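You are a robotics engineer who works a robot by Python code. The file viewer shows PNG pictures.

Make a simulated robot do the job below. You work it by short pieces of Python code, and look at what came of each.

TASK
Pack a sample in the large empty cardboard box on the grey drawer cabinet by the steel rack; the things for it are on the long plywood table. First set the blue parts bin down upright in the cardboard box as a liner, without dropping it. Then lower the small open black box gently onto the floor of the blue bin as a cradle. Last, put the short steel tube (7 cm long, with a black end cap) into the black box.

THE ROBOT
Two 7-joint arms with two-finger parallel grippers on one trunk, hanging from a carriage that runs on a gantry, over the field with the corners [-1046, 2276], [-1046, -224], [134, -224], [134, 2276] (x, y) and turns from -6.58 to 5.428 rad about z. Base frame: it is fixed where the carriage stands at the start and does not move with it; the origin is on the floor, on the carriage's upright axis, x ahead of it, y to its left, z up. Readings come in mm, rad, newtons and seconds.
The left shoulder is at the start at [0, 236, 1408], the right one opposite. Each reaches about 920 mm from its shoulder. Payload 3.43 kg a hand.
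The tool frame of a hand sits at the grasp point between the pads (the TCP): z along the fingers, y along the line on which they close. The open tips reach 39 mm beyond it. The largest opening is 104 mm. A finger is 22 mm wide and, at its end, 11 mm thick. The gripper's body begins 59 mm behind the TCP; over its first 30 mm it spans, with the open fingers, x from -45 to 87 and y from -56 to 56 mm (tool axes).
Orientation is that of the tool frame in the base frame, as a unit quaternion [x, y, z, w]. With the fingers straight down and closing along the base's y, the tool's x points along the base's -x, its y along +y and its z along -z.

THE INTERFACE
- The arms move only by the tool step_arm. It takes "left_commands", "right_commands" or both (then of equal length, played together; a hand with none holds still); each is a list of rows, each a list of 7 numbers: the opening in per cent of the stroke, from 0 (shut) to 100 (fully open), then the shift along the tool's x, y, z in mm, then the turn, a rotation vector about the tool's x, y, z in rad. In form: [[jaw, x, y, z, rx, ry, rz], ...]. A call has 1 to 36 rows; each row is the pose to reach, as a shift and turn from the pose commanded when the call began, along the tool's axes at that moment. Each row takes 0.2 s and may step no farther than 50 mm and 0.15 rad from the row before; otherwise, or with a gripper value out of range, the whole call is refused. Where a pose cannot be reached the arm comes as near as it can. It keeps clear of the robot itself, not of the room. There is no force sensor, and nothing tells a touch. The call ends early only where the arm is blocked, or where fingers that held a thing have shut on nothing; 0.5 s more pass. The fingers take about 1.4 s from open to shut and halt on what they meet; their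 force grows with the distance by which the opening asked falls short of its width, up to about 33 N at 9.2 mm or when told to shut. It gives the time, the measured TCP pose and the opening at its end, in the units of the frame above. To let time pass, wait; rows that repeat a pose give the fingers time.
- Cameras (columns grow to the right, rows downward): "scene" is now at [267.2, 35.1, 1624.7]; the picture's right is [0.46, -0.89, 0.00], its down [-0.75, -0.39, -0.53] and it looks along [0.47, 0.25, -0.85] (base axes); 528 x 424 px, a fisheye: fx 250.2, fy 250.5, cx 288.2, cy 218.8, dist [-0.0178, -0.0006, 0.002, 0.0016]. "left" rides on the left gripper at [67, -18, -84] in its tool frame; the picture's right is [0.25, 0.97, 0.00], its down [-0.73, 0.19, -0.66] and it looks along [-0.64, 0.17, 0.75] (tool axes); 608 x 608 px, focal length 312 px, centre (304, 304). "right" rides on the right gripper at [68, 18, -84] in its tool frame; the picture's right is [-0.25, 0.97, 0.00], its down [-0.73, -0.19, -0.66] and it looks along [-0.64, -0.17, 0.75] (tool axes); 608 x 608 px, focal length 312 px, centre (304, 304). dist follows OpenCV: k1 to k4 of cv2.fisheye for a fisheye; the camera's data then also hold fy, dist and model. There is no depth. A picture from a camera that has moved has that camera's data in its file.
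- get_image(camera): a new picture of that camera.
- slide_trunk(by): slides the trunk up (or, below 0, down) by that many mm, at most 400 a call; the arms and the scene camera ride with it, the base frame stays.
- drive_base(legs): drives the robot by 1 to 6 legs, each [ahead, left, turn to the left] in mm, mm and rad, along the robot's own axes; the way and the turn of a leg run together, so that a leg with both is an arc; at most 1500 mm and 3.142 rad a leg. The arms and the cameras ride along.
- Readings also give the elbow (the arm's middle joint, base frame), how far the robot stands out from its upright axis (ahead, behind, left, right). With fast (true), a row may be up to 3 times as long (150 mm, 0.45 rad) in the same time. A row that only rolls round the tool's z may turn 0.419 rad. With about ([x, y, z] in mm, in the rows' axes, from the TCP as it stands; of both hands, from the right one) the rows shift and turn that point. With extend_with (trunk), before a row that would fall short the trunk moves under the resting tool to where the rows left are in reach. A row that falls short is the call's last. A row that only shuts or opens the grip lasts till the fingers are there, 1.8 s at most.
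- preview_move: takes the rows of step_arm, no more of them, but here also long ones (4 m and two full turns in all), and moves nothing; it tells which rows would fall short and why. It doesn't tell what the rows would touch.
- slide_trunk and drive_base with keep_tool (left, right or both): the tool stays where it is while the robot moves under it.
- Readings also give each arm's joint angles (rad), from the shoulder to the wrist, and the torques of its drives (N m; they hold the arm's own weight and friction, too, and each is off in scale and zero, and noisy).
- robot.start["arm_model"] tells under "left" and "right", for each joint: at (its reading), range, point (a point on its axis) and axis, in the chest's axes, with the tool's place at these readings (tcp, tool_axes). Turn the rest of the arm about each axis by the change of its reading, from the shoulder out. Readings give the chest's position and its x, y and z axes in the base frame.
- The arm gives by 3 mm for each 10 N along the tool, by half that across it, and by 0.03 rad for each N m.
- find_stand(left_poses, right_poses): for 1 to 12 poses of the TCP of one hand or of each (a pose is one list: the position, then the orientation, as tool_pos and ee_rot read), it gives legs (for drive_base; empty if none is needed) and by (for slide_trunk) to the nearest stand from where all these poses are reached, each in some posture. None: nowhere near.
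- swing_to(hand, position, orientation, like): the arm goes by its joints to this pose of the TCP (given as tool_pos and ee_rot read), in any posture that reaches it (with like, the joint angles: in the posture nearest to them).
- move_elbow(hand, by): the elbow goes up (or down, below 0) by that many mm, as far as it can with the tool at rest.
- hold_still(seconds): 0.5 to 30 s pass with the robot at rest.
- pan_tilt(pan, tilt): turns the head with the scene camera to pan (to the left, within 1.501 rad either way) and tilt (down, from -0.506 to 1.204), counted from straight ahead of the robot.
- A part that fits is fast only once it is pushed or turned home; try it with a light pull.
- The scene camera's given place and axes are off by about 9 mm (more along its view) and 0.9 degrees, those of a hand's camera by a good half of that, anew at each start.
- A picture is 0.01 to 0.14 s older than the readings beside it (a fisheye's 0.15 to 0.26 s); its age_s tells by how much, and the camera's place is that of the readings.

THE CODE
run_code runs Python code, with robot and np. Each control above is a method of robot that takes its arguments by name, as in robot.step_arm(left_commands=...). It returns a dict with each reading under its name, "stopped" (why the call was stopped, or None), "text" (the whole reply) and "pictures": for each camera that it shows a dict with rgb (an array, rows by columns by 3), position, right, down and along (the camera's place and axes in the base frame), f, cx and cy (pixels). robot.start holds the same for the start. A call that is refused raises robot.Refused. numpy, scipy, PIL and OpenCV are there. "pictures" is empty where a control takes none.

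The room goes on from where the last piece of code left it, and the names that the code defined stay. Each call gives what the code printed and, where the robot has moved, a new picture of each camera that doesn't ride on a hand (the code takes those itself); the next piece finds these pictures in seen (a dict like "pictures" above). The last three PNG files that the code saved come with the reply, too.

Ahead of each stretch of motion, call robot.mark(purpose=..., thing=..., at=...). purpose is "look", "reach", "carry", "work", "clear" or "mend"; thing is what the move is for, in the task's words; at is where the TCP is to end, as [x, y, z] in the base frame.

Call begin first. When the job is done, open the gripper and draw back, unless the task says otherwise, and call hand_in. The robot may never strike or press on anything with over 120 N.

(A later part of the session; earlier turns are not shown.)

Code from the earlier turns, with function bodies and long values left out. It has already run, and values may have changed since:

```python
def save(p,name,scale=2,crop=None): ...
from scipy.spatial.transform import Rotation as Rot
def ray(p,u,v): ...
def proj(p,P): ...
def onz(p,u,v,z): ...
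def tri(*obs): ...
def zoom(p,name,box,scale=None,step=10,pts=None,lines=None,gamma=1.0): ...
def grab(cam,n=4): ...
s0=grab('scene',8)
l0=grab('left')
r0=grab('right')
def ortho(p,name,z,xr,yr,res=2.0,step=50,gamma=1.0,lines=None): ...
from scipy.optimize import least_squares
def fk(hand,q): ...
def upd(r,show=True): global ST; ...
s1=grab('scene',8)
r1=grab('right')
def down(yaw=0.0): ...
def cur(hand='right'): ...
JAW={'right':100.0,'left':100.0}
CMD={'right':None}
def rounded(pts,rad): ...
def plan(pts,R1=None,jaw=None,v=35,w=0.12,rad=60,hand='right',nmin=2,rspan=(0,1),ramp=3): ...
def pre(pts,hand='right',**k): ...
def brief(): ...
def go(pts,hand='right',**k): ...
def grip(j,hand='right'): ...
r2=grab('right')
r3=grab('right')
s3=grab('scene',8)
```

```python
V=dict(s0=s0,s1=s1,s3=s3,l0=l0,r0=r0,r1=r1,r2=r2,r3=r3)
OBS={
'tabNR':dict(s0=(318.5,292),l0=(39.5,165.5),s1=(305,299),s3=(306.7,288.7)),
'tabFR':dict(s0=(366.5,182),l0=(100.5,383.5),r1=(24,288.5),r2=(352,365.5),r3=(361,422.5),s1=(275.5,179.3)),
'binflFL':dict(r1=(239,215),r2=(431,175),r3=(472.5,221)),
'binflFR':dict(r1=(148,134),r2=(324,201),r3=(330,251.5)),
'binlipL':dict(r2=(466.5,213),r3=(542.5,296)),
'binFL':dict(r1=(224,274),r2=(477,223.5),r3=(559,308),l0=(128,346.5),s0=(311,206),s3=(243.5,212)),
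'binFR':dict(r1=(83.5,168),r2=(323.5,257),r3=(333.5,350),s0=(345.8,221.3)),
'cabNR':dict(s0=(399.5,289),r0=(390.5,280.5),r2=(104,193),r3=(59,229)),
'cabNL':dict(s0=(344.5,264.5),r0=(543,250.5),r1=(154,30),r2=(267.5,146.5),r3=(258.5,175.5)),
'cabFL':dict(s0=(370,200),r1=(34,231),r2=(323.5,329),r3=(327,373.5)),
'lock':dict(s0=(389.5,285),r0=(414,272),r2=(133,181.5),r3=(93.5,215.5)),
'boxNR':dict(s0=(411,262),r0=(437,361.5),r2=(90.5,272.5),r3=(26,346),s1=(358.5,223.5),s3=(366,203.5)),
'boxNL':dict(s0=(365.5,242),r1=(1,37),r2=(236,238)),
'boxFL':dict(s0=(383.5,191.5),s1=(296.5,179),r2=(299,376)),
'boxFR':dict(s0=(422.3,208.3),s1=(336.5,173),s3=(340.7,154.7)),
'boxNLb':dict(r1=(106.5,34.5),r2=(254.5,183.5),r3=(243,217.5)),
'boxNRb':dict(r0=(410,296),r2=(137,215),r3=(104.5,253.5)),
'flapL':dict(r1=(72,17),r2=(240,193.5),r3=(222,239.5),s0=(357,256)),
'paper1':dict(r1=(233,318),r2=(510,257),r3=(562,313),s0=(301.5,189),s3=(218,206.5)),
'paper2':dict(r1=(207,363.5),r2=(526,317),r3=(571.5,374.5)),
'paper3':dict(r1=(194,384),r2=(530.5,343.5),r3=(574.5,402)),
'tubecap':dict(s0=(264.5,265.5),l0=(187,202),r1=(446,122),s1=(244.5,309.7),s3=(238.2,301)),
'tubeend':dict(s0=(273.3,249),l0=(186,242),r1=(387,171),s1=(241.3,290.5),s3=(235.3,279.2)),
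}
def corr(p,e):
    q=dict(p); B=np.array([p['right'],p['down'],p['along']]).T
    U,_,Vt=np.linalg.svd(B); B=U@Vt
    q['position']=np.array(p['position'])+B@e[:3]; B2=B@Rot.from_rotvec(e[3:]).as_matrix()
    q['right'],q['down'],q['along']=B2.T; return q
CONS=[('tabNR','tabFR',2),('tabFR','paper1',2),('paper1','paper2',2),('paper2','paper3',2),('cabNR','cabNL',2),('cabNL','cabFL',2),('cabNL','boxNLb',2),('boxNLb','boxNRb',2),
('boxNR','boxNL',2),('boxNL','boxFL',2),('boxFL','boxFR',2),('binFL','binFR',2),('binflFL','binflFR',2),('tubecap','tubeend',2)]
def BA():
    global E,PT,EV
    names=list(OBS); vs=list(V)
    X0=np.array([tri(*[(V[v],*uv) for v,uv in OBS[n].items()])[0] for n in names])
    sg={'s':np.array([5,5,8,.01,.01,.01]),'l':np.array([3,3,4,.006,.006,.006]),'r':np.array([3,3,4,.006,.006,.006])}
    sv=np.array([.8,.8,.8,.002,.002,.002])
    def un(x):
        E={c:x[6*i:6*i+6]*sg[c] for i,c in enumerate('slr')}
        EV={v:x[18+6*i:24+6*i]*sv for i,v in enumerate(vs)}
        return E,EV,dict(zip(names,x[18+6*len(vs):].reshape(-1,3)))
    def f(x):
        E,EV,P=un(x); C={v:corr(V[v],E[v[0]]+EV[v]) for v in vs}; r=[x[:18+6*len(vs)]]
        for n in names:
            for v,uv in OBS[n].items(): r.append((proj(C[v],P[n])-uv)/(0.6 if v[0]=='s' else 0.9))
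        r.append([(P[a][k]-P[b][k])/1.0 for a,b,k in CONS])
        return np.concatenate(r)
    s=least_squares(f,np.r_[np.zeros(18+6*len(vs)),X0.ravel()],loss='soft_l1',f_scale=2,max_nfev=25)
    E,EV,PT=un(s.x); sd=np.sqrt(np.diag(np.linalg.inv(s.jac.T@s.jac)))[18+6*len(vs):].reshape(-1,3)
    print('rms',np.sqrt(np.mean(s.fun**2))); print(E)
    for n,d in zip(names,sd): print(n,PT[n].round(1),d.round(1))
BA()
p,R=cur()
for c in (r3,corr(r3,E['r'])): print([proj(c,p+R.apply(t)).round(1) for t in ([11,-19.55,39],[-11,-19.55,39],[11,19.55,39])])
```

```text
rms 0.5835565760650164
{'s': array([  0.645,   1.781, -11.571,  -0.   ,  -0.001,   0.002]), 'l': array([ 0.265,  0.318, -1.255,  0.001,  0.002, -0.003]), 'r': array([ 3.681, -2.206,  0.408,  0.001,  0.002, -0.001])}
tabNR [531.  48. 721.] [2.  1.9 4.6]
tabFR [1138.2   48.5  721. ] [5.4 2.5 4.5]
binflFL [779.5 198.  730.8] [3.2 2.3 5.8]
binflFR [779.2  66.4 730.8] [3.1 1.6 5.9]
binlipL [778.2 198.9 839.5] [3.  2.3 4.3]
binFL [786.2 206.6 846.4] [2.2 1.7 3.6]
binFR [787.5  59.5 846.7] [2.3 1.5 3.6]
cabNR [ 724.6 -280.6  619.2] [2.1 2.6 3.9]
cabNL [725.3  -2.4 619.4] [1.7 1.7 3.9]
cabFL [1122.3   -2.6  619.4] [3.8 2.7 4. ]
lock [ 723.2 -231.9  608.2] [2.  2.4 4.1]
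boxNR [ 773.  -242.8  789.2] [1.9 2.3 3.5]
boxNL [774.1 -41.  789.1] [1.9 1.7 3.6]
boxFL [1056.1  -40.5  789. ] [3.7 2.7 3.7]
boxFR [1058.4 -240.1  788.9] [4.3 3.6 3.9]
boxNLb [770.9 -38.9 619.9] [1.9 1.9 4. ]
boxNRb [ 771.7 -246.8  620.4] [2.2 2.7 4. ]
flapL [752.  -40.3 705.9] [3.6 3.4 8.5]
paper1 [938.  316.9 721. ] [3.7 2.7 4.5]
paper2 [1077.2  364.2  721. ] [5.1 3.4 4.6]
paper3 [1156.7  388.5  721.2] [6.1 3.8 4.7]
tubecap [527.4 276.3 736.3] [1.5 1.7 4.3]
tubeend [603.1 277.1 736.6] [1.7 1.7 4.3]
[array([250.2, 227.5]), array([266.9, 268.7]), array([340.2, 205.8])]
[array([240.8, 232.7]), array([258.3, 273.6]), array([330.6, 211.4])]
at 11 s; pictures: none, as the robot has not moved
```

```python
def toolcam(c,p,R):
    q=dict(c); q['position']=R.inv().apply(np.array(c['position'])-p)
    for k in('right','down','along'): q[k]=R.inv().apply(np.array(c[k]))
    return q
def onx(c,u,v,x):
    o,d=ray(c,u,v); return (o+d*(x-o[0])/d[0]).round(1)
for c in (toolcam(r3,p,R),toolcam(corr(r3,E['r']),p,R)):
    print(c['position'])
    print('open',onx(c,178,251,11),onx(c,200.5,286,-11),onx(c,423,191,11),onx(c,423,230,-11),'pad end',onx(c,105,381,11),onx(c,150,414,-11))
    print('39',onx(c,243,247,11),onx(c,261,287,-11),onx(c,345,223,11),'pad end',onx(c,201,398,11),onx(c,236,440,-11),onx(c,376,372,11))
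    print('outer',[onx(c,*uv,11) for uv in [(223,253),(207,297),(192,306),(147,420),(130,461)]])
TC=toolcam(corr(r3,E['r']),p,R)
zoom(r3,'a.png',(120,200,470,470),step=20)
zoom(r1,'b.png',(0,170,608,490),scale=2,step=20,gamma=0.7)
```

```text
[ 66.176  19.034 -83.598]
open [ 11.  -51.9  33. ] [-11.  -53.3  36.4] [11.  51.1 34.5] [-11.   53.3  43. ] pad end [ 11.  -50.8 -33.9] [-11.  -52.2 -31.2]
39 [ 11.  -20.3  23.2] [-11.  -20.9  25.3] [11.  20.1 23.5] pad end [ 11.  -19.7 -43.9] [-11.  -20.4 -43.4] [ 11.   20.1 -43.9]
outer [array([ 11. , -28.5,  22. ]), array([ 11. , -28.3,  -5.1]), array([ 11. , -32.7,  -8.3]), array([ 11. , -32.1, -47.6]), array([ 11. , -32.1, -56.6])]
[ 66.613  22.94  -81.829]
open [ 11.  -48.2  35.7] [-11.  -49.4  38.9] [11.  55.7 37.6] [-11.   57.8  45.9] pad end [ 11.  -47.1 -31.7] [-11.  -48.3 -29.1]
39 [ 11.  -16.4  25.9] [-11.  -16.9  27.8] [11.  24.2 26.4] pad end [ 11.  -15.9 -41.7] [-11.  -16.4 -41.3] [ 11.   24.2 -41.7]
outer [array([ 11. , -24.7,  24.7]), array([ 11. , -24.5,  -2.7]), array([ 11. , -28.9,  -5.9]), array([ 11. , -28.3, -45.5]), array([ 11. , -28.3, -54.5])]
at 11 s; pictures: a.png, b.png
```

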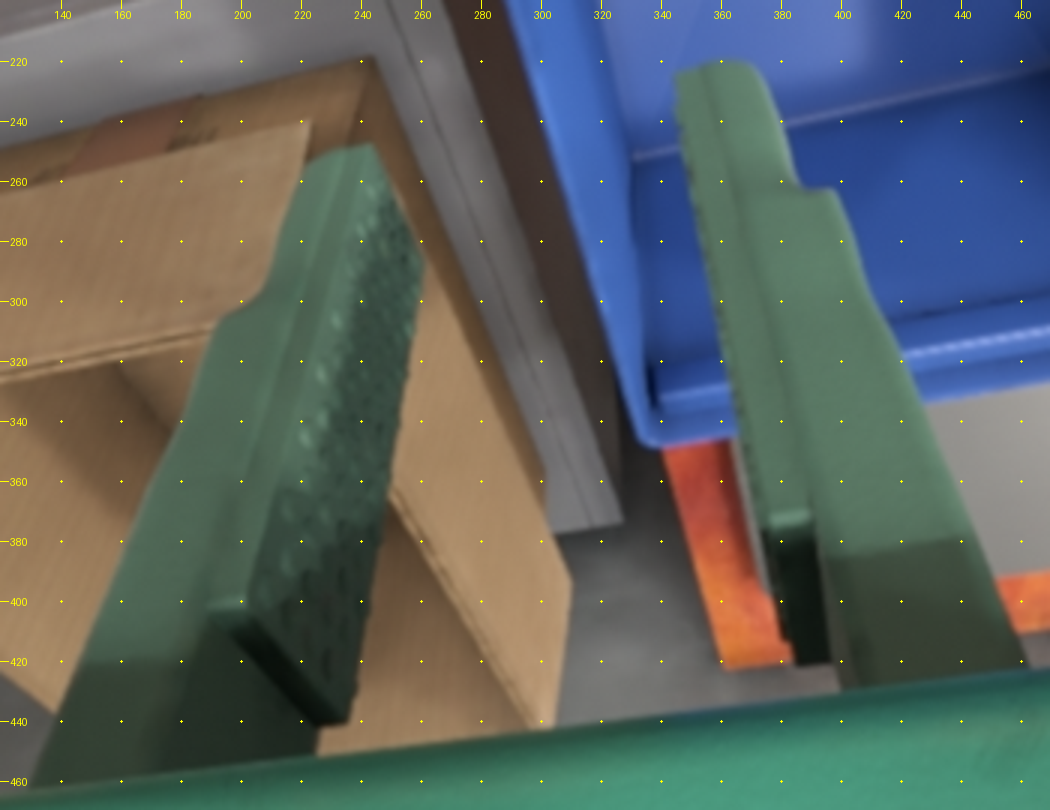

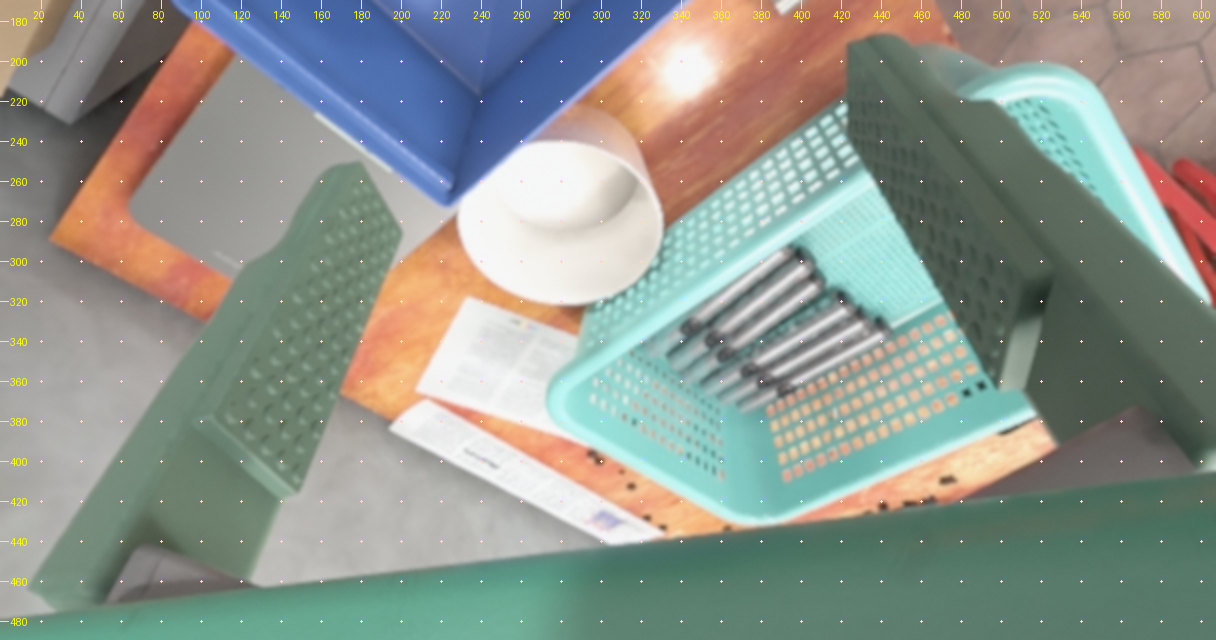

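```python
T0=toolcam(r3,p,R); T0['position']=np.array([68.,18,-84])
print(toolcam(r0,np.array(robot.start['right_tool_pos']),Rot.from_quat(robot.start['right_ee_rot']))['position'])
def onx2(c,u,v,x):
    o,d=ray(c,u,v); return (o+d*(x-o[0])/d[0])
def fing(e):
    c=corr(T0,e); r=[]
    for a,b in [((178,251),(423,191)),((243,247),(345,223)),((201,398),(376,372))]:
        A=onx2(c,*a,10.5);B=onx2(c,*b,10.5); r+=[(A[1]+B[1])/2/0.5,(A[2]-B[2])/1.5]
    return r
def BA(show=True):
    global E,PT,EV
    names=list(OBS); vs=list(V)
    X0=np.array([tri(*[(V[v],*uv) for v,uv in OBS[n].items()])[0] for n in names])
    sg={'s':np.array([5,5,8,.01,.01,.01]),'l':np.array([3,3,4,.006,.006,.006]),'r':np.array([3,3,4,.006,.006,.006])}
    sv=np.array([.8,.8,.8,.002,.002,.002])
    def un(x):
        E={c:x[6*i:6*i+6]*sg[c] for i,c in enumerate('slr')}
        EV={v:x[18+6*i:24+6*i]*sv for i,v in enumerate(vs)}
        return E,EV,dict(zip(names,x[18+6*len(vs):].reshape(-1,3)))
    def f(x):
        E,EV,P=un(x); C={v:corr(V[v],E[v[0]]+EV[v]) for v in vs}; r=[x[:18+6*len(vs)]]
        for n in names:
            for v,uv in OBS[n].items(): r.append((proj(C[v],P[n])-uv)/(0.6 if v[0]=='s' else 0.9))
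        r.append([(P[a][k]-P[b][k])/1.0 for a,b,k in CONS]); r.append(fing(E['r']))
        return np.concatenate(r)
    s=least_squares(f,np.r_[np.zeros(18+6*len(vs)),X0.ravel()],loss='soft_l1',f_scale=2,max_nfev=20)
    E,EV,PT=un(s.x); sd=np.sqrt(np.diag(np.linalg.inv(s.jac.T@s.jac)))[18+6*len(vs):].reshape(-1,3)
    print('rms',np.sqrt(np.mean(s.fun**2))); print(E)
    for n,d in zip(names,sd): print(n,PT[n].round(1),d.round(1))
BA()
c=corr(T0,E['r'])
print('open',onx(c,178,251,11),onx(c,200.5,286,-11),onx(c,423,191,11),'39',onx(c,243,247,11),onx(c,261,287,-11),onx(c,345,223,11))
C=lambda p_,k='r':corr(p_,E[k])
print([onz(C(r3),*uv,846).round(1) for uv in [(228,0),(264,120),(299,240)]])
```

```text
[ 65.53   17.7   -85.131]
rms 0.5900373770648477
{'s': array([  1.033,   1.604, -11.502,  -0.001,   0.   ,   0.004]), 'l': array([ 0.046,  0.455, -1.132,  0.001,  0.   , -0.002]), 'r': array([ 1.863, -2.396,  0.543,  0.002,  0.002,  0.001])}
tabNR [530.6  47.  720.9] [2.  1.7 4.5]
tabFR [1137.3   46.2  721. ] [5.3 2.  4.5]
binflFL [779.7 196.3 730.4] [3.2 2.  5.8]
binflFR [779.1  64.7 730.3] [3.1 1.1 5.8]
binlipL [778.2 197.1 839.3] [3.  2.  4.3]
binFL [786.6 205.  845.9] [2.2 1.3 3.6]
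binFR [787.6  57.7 846.2] [2.3 0.9 3.6]
cabNR [ 723.7 -282.3  618.5] [2.  2.2 3.9]
cabNL [725.   -4.  618.8] [1.7 1.3 3.9]
cabFL [1121.9   -4.9  618.8] [3.8 2.1 4. ]
lock [ 722.4 -233.6  607.5] [2.  2.  4.1]
boxNR [ 772.2 -244.8  788.6] [1.9 1.9 3.5]
boxNL [773.9 -42.8 788.5] [1.9 1.3 3.6]
boxFL [1056.   -42.9  788.3] [3.7 2.1 3.7]
boxFR [1057.7 -242.7  788.3] [4.3 3.2 3.9]
boxNLb [770.5 -40.6 619.2] [1.9 1.4 3.9]
boxNRb [ 770.8 -248.6  619.7] [2.2 2.3 4. ]
flapL [751.8 -42.2 705. ] [3.6 3.2 8.5]
paper1 [938.2 314.7 721. ] [3.7 2.3 4.5]
paper2 [1077.2  361.7  721. ] [5.1 3.  4.6]
paper3 [1156.6  385.7  721.2] [6.1 3.4 4.7]
tubecap [527.8 275.4 735.5] [1.5 1.5 4.3]
tubeend [603.6 276.  735.9] [1.7 1.5 4.3]
open [ 11.  -54.2  41. ] [-11.  -54.6  42.8] [11.  54.3 42.4] 39 [ 11.  -21.   30.6] [-11.  -21.   31.2] [11.  21.5 30.8]
[array([599.8,  58.5, 846. ]), array([636.6,  58.4, 846. ]), array([694.2,  57.6, 846. ])]
at 11 s; pictures: none, as the robot has not moved
```

```python
robot.mark(purpose='reach',thing='blue parts bin',at=[677,59.5,838])
go([[677,59.5,838]],R1=down(0),v=22,jaw=28)
r4=grab('right')
grip(0)
r5=grab('right')
zoom(r4,'a.png',(0,0,608,480),scale=2,step=40)
zoom(r5,'b.png',(0,0,608,480),scale=2,step=40)
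G0=cur()
```

```text
{'stopped': None, 'time': 12.4, 'right_tool_pos': [675.8, 59.4, 836.9], 'right_ee_rot': [0.0, 1.0, -0.001, -0.001], 'right_width': 29.2, 'right_joint angles': [0.625, -0.419, 0.628, 1.628, 2.279, 2.33, 2.745], 'right_joint torques': [0.64, 9.93, 14.0, 14.77, 0.1, 0.02, -0.04], 'right_elbow': [345.8, -106.0, 986.3], 'chest position': [130.5, -2.1, 1285.7], 'robot x, y, heading': [132.5, -4.7, 1.09]}
{'stopped': None, 'time': 14.2, 'right_tool_pos': [675.9, 59.8, 837.4], 'right_ee_rot': [0.0, 1.0, 0.006, -0.002], 'right_width': 3.1, 'right_joint angles': [0.632, -0.422, 0.625, 1.635, 2.299, 2.323, 2.747], 'right_joint torques': [0.58, 9.06, 13.53, 13.85, -0.58, -0.02, -0.11], 'right_elbow': [343.9, -108.6, 987.2], 'chest position': [130.5, -1.9, 1285.7], 'robot x, y, heading': [132.5, -4.7, 1.09]}
at 14 s; pictures: scene, a.png, b.png
```

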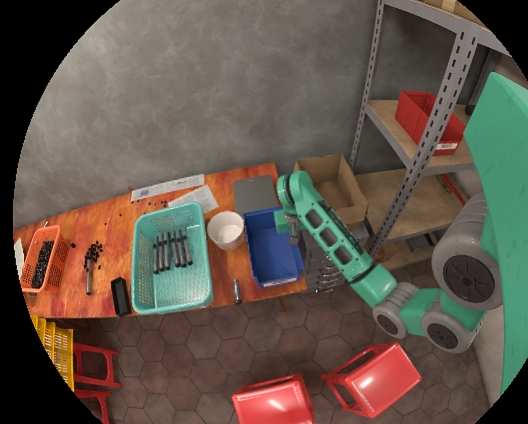

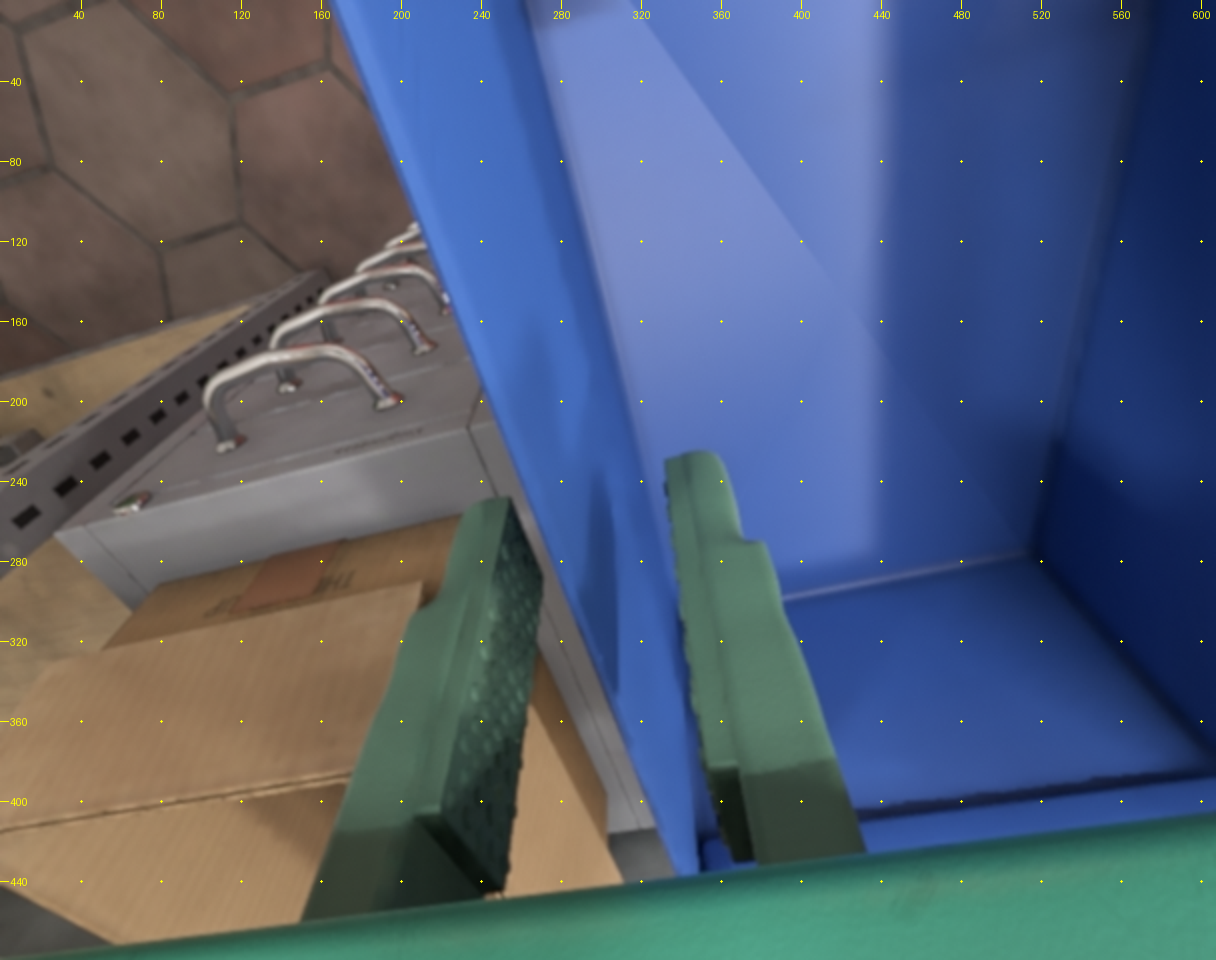

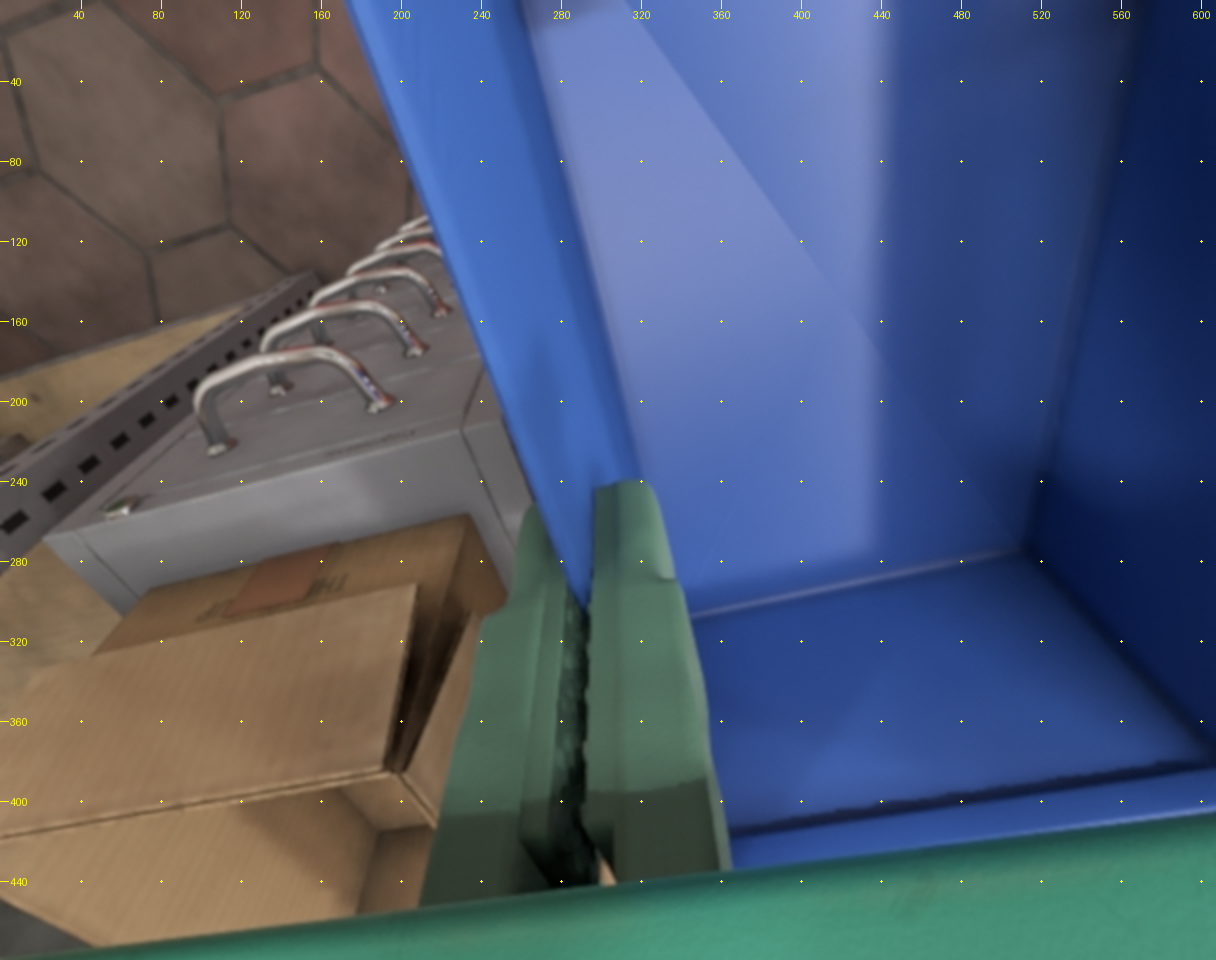

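```python
robot.mark(purpose='carry',thing='blue parts bin',at=[919,-208,740])
CMD['right']=(np.array([676,59.5,837.2]),down(0))
pre([[676,59.5,900],[680,45,945],[919,-208,945],[919,-208,738]],R1=down(0))
go([[676,59.5,900],[680,45,945]],R1=down(0),v=25)
r6=grab('right'); s6=grab('scene',8)
zoom(r6,'a.png',(0,0,608,480),scale=2,step=40)
zoom(s6,'c.png',(210,130,400,320))
```

```text
22 rows: every row is in reach
{'stopped': None, 'time': 17.0, 'right_tool_pos': [683.5, 44.4, 942.7], 'right_ee_rot': [0.0, 1.0, -0.002, -0.001], 'right_width': 3.1, 'right_joint angles': [0.667, -0.569, 1.066, 1.531, 1.948, 2.751, 2.372], 'right_joint torques': [0.25, 10.55, 17.56, 15.67, 0.23, 0.22, -0.1], 'right_elbow': [359.5, -102.2, 1025.0], 'chest position': [130.3, -2.2, 1285.6], 'robot x, y, heading': [132.5, -4.7, 1.09]}
at 17 s; pictures: scene, a.png, c.png
```

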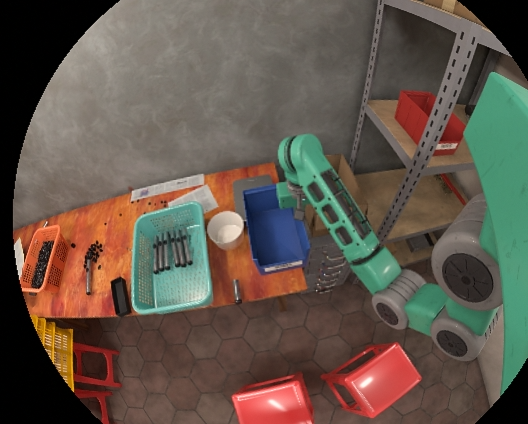

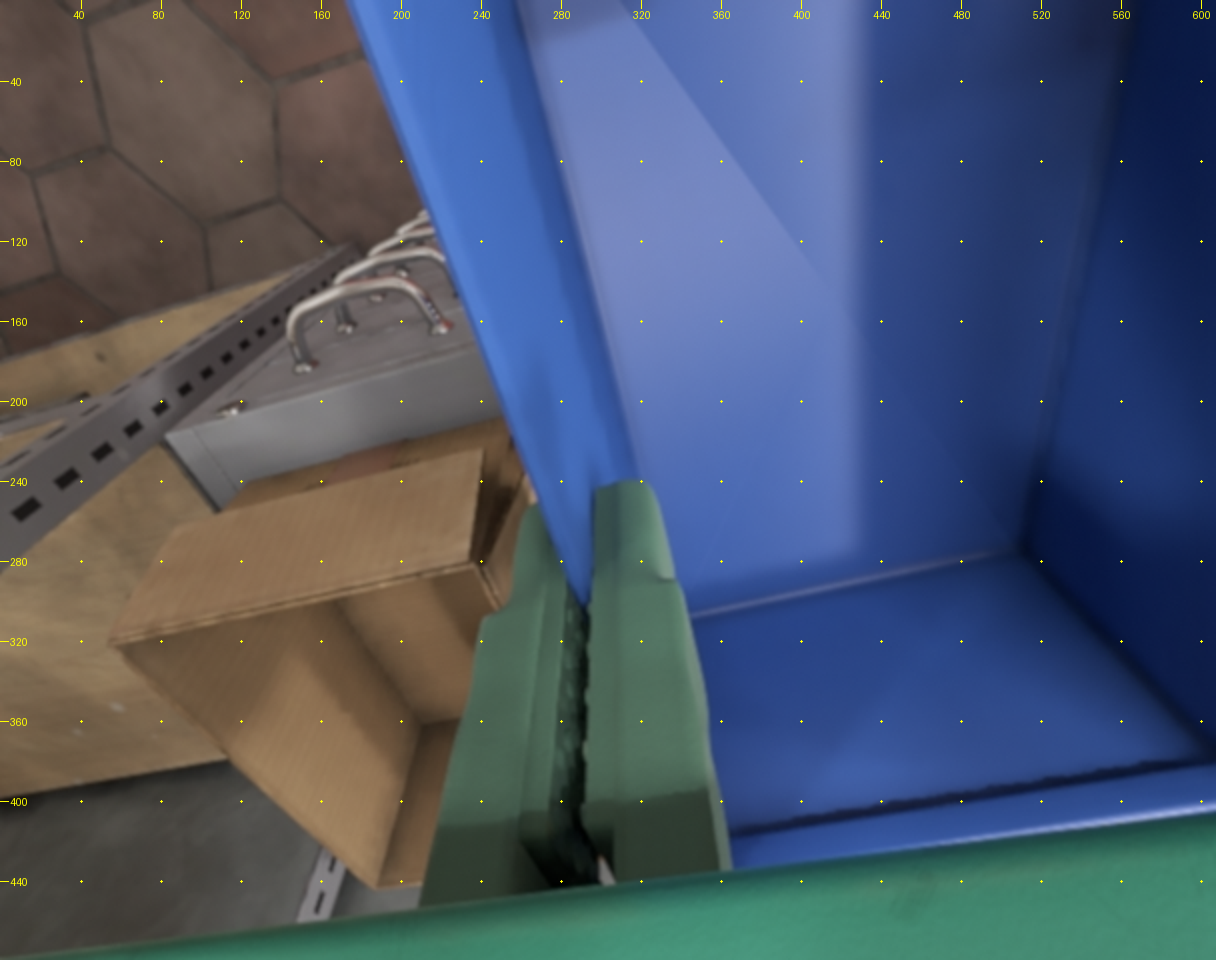

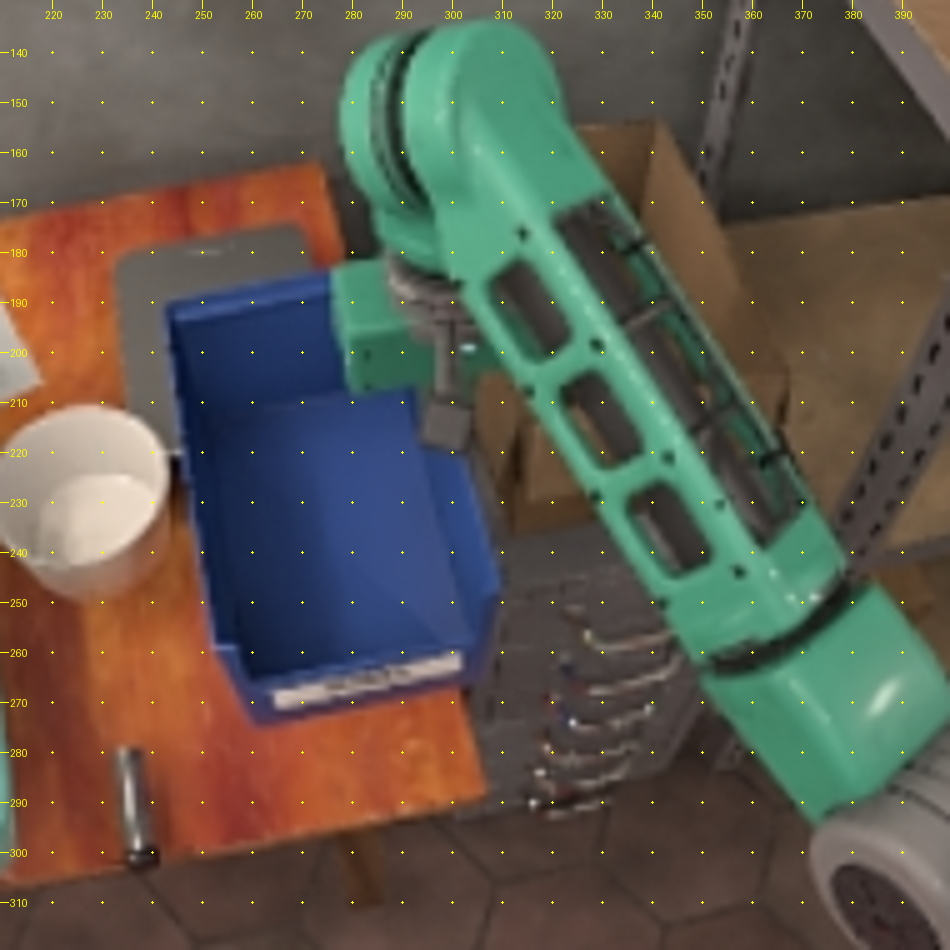

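```python
RB=Rot.from_quat([0,1,0.007,-0.001])
go([[900,-190,943],[919,-208,928]],R1=RB,v=35)
r7=grab('right'); s7=grab('scene',8)
boxrim=[PT[k] for k in('boxNR','boxNL','boxFL','boxFR','boxNR')]
def binlines():
    p,R=cur(); p0,R0=G0
    T=lambda P:[p+(R*R0.inv()).apply(np.array(q)-p0) for q in P]
    return [T([[557,58,846],[557,205,846],[787,205,846],[787,58,846],[557,58,846]]),T([[557,61,721],[557,202,721],[784,202,721],[784,61,721],[557,61,721]])]
zoom(C(r7),'a.png',(0,0,608,480),scale=2,step=40,lines=[boxrim])
zoom(C(s7,'s'),'c.png',(270,80,430,260),lines=[boxrim]+binlines())
print(np.array(binlines()).round(0))
```

```text
{'stopped': None, 'time': 20.0, 'right_tool_pos': [919.3, -208.0, 932.0], 'right_ee_rot': [-0.001, 1.0, 0.007, -0.004], 'right_width': 3.1, 'right_joint angles': [1.262, 0.382, 0.621, 0.841, 2.278, 2.356, 2.093], 'right_joint torques': [0.87, 20.94, 20.69, 16.48, 0.42, 0.21, -0.14], 'right_elbow': [551.5, -146.1, 1079.9], 'chest position': [130.3, -2.1, 1285.7], 'robot x, y, heading': [132.5, -4.7, 1.09]}
[[[ 800. -210.  941.]
  [ 800.  -63.  941.]
  [1030.  -63.  940.]
  [1030. -210.  940.]
  [ 800. -210.  941.]]

 [[ 800. -207.  816.]
  [ 800.  -66.  816.]
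  [1027.  -65.  815.]
  [1027. -206.  815.]
  [ 800. -207.  816.]]]
at 20 s; pictures: scene, a.png, c.png
```

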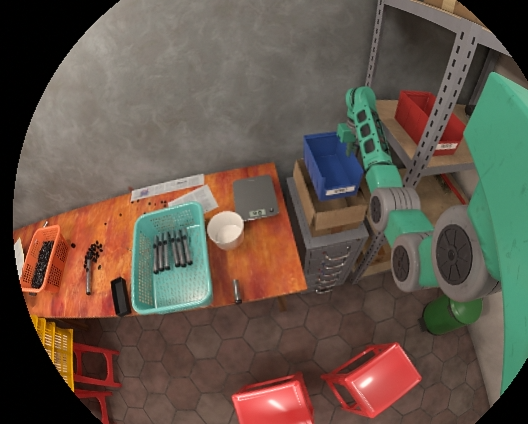

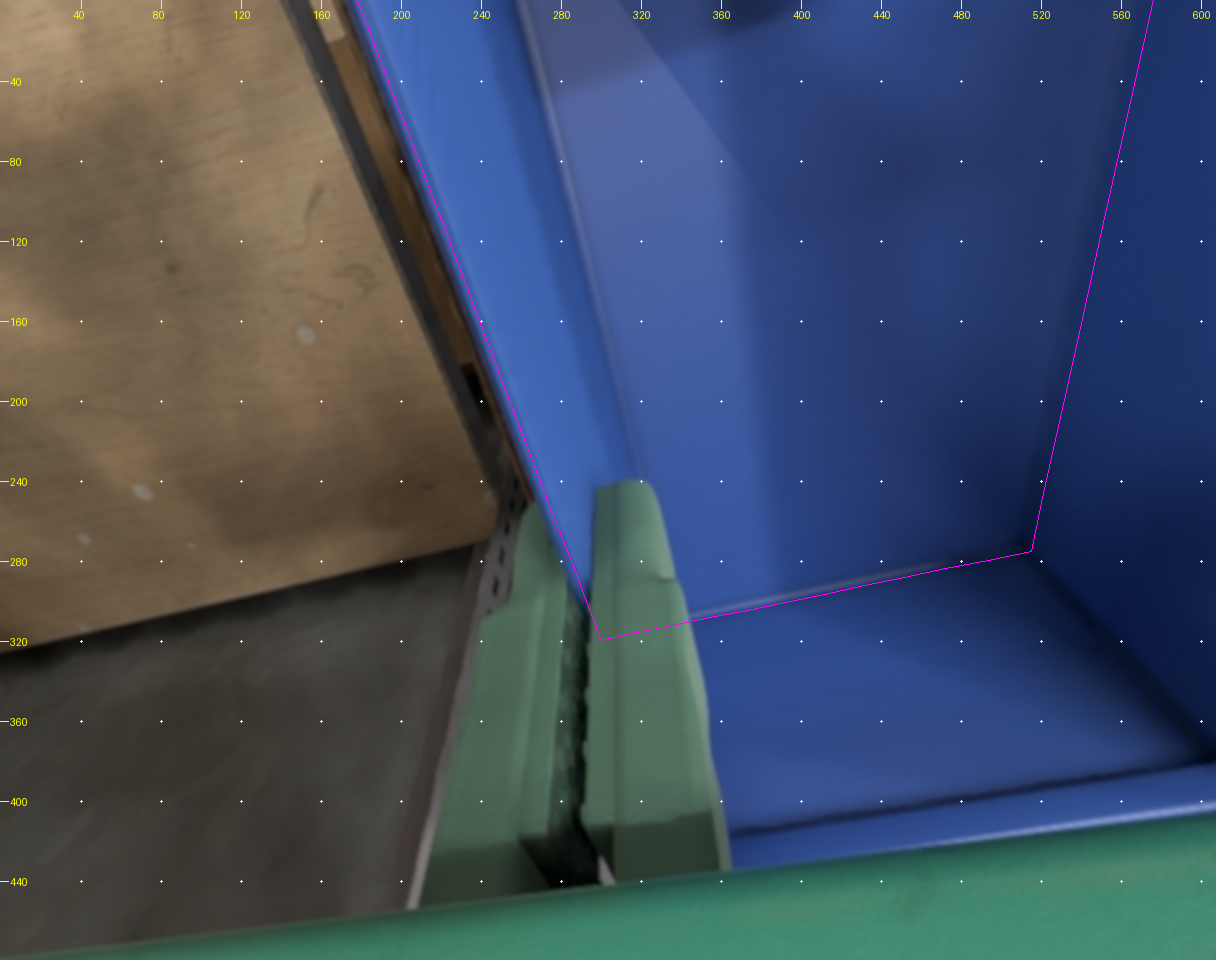

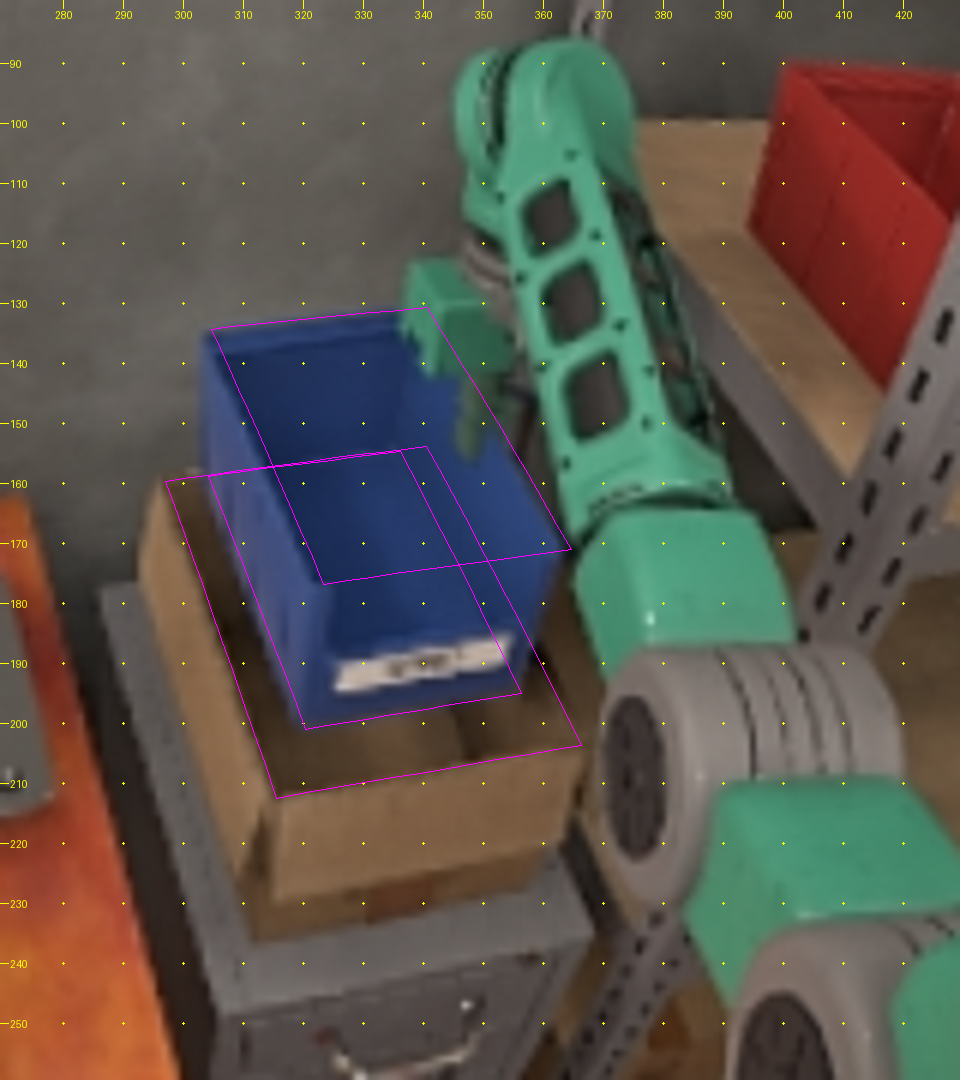

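```python
go([[919,-210,890],[919,-210,748]],R1=RB,v=28)
r8=grab('right'); s8=grab('scene',8)
zoom(C(r8),'a.png',(0,0,608,480),scale=2,step=40,lines=[boxrim])
zoom(C(s8,'s'),'c.png',(270,100,410,260),lines=[boxrim]+binlines()[:1])
```

```text
{'stopped': None, 'time': 22.4, 'right_tool_pos': [918.4, -207.9, 743.9], 'right_ee_rot': [0.0, 1.0, 0.007, 0.0], 'right_width': 3.1, 'right_joint angles': [1.264, 0.56, 0.187, 0.663, 2.641, 1.695, 2.452], 'right_joint torques': [-0.26, 22.31, 18.86, 15.75, 0.31, 0.32, -0.08], 'right_elbow': [559.0, -150.3, 1058.7], 'chest position': [130.2, -2.1, 1285.7], 'robot x, y, heading': [132.5, -4.7, 1.09]}
at 22 s; pictures: scene, a.png, c.png
```

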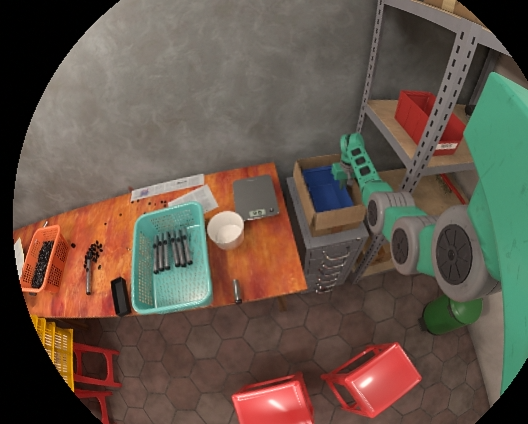

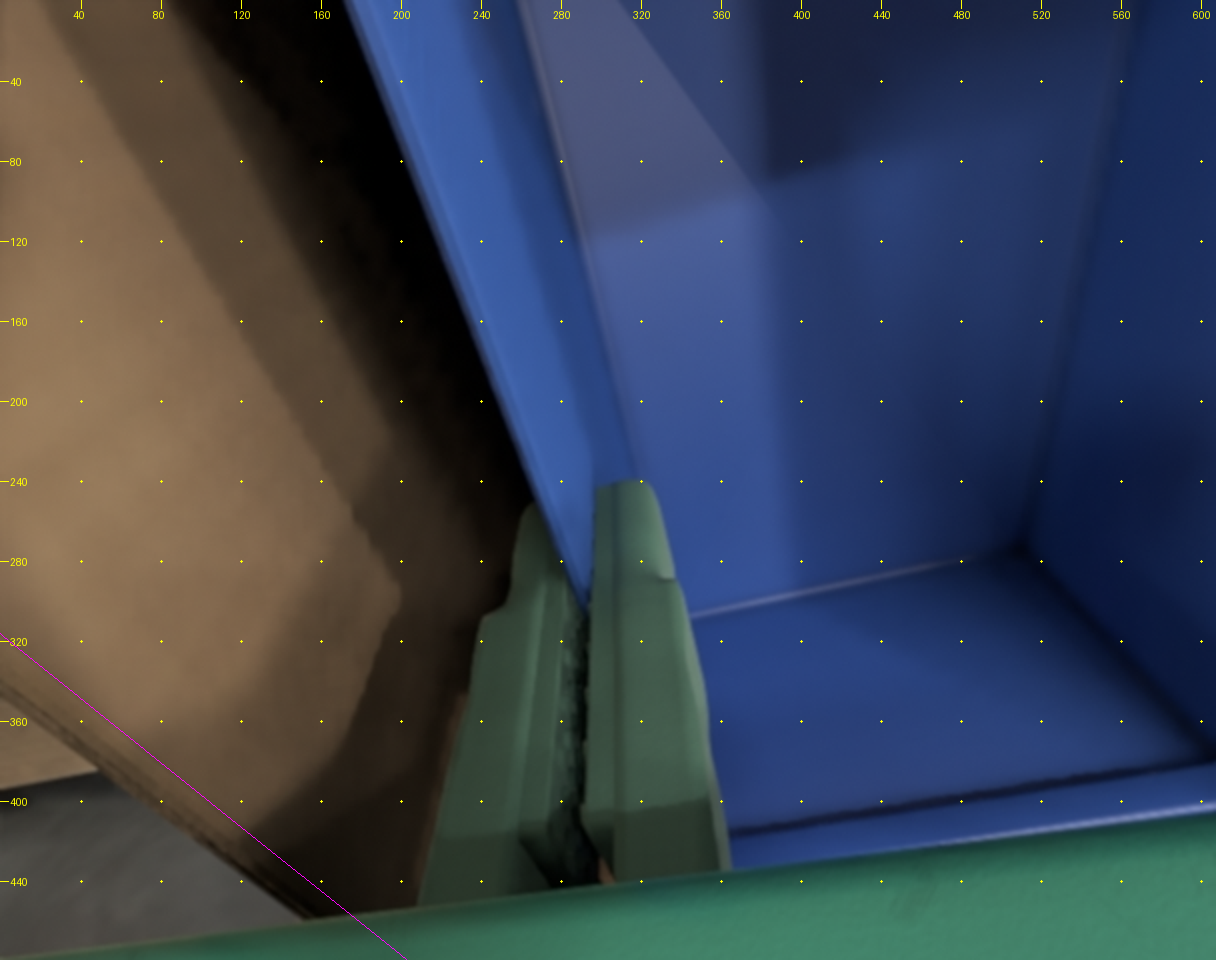

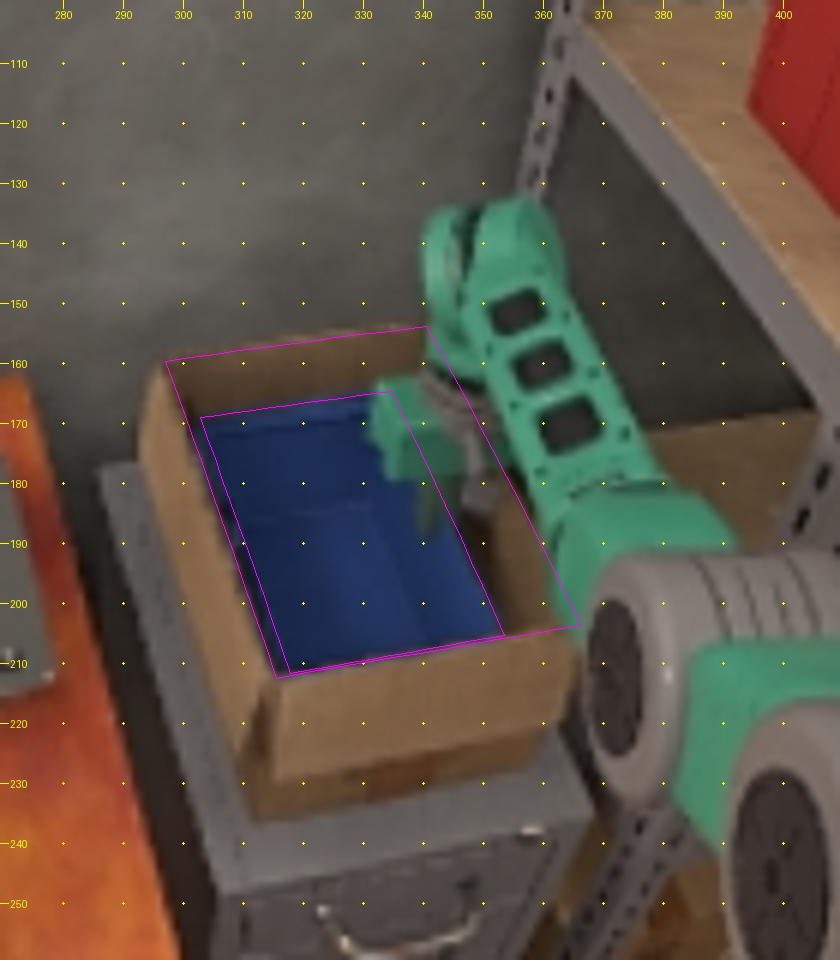

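```python
def nudge(d,n=2,jaw=None):
    p,R=cur(); t=R.inv().apply(np.array(d,float)); j=JAW['right'] if jaw is None else jaw
    r=upd(robot.step_arm(right_commands=[[j]+list(map(float,t*(i+1)/n))+[0,0,0] for i in range(n)]),False); JAW['right']=j; brief(); return r
nudge([0,-1,-6.5],3)
r9=grab('right')
zoom(C(r9),'a.png',(0,0,608,480),scale=2,step=40,lines=[boxrim],gamma=0.7)
```

```text
{'stopped': None, 'time': 23.3, 'right_tool_pos': [920.1, -209.0, 742.8], 'right_ee_rot': [0.001, 1.0, 0.012, 0.0], 'right_width': 2.7, 'right_joint angles': [1.267, 0.574, 0.175, 0.649, 2.653, 1.686, 2.449], 'right_joint torques': [0.35, 19.39, 15.11, 12.32, 0.23, -0.36, 0.03], 'right_elbow': [562.3, -150.8, 1059.5], 'chest position': [130.3, -2.3, 1285.9], 'robot x, y, heading': [132.4, -4.7, 1.09]}
at 23 s; pictures: scene, a.png
```

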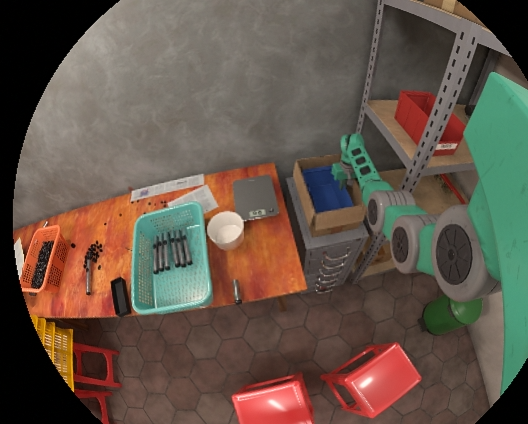

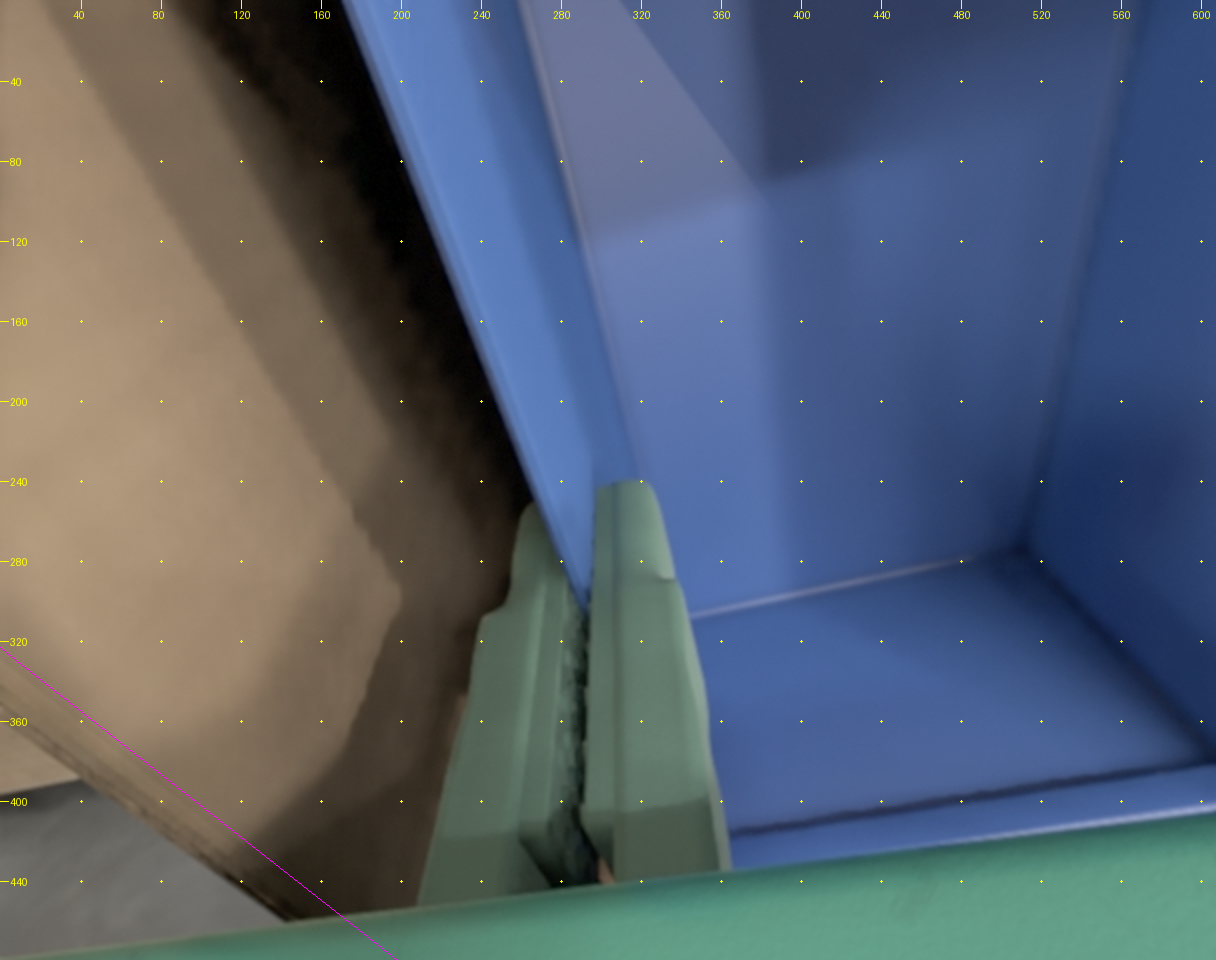

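```python
robot.mark(purpose='clear',thing='blue parts bin',at=[920,-209,860])
BINP=binlines()
grip(18)
r10=grab('right'); l1=grab('left',2)
zoom(r10,'a.png',(0,0,608,480),scale=1,step=40)
save(l1,'b.png',1.2)
zoom(s3,'c.png',(90,190,225,325),gamma=0.7)
print(np.array(BINP).round(0))
print('crate foot',onz(s3,73,330,0),onz(s3,73,385,0),onz(s0,86,279,0))
print('basket',tri((C(s0,'s'),189,221),(C(l0,'l'),386,268)),tri((C(s0,'s'),246,253),(C(l0,'l'),213,239),(C(r1),543,207)))
```

```text
{'stopped': None, 'time': 24.6, 'right_tool_pos': [919.1, -208.0, 738.7], 'right_ee_rot': [0.001, 1.0, 0.007, 0.001], 'right_width': 19.0, 'right_joint angles': [1.264, 0.569, 0.173, 0.653, 2.653, 1.672, 2.459], 'right_joint torques': [0.32, 19.96, 17.35, 14.47, 0.06, 0.09, -0.07], 'right_elbow': [558.8, -148.0, 1055.2], 'chest position': [130.4, -2.1, 1285.6], 'robot x, y, heading': [132.5, -4.7, 1.09]}
[[[ 801. -211.  751.]
  [ 801.  -64.  753.]
  [1031.  -64.  754.]
  [1031. -211.  752.]
  [ 801. -211.  751.]]

 [[ 802. -206.  626.]
  [ 802.  -65.  628.]
  [1029.  -66.  629.]
  [1029. -207.  627.]
  [ 802. -206.  626.]]]
crate foot [ 631.543 1777.109    0.   ] [ 192.883 1785.484    0.   ] [-182.845 1772.684   -0.   ]
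basket (array([514.403, 609.024, 826.683]), [4.0, 4.0]) (array([512.103, 338.145, 849.308]), [14.7, 4.9, 10.3])
at 25 s; pictures: scene, a.png, b.png, c.png
```

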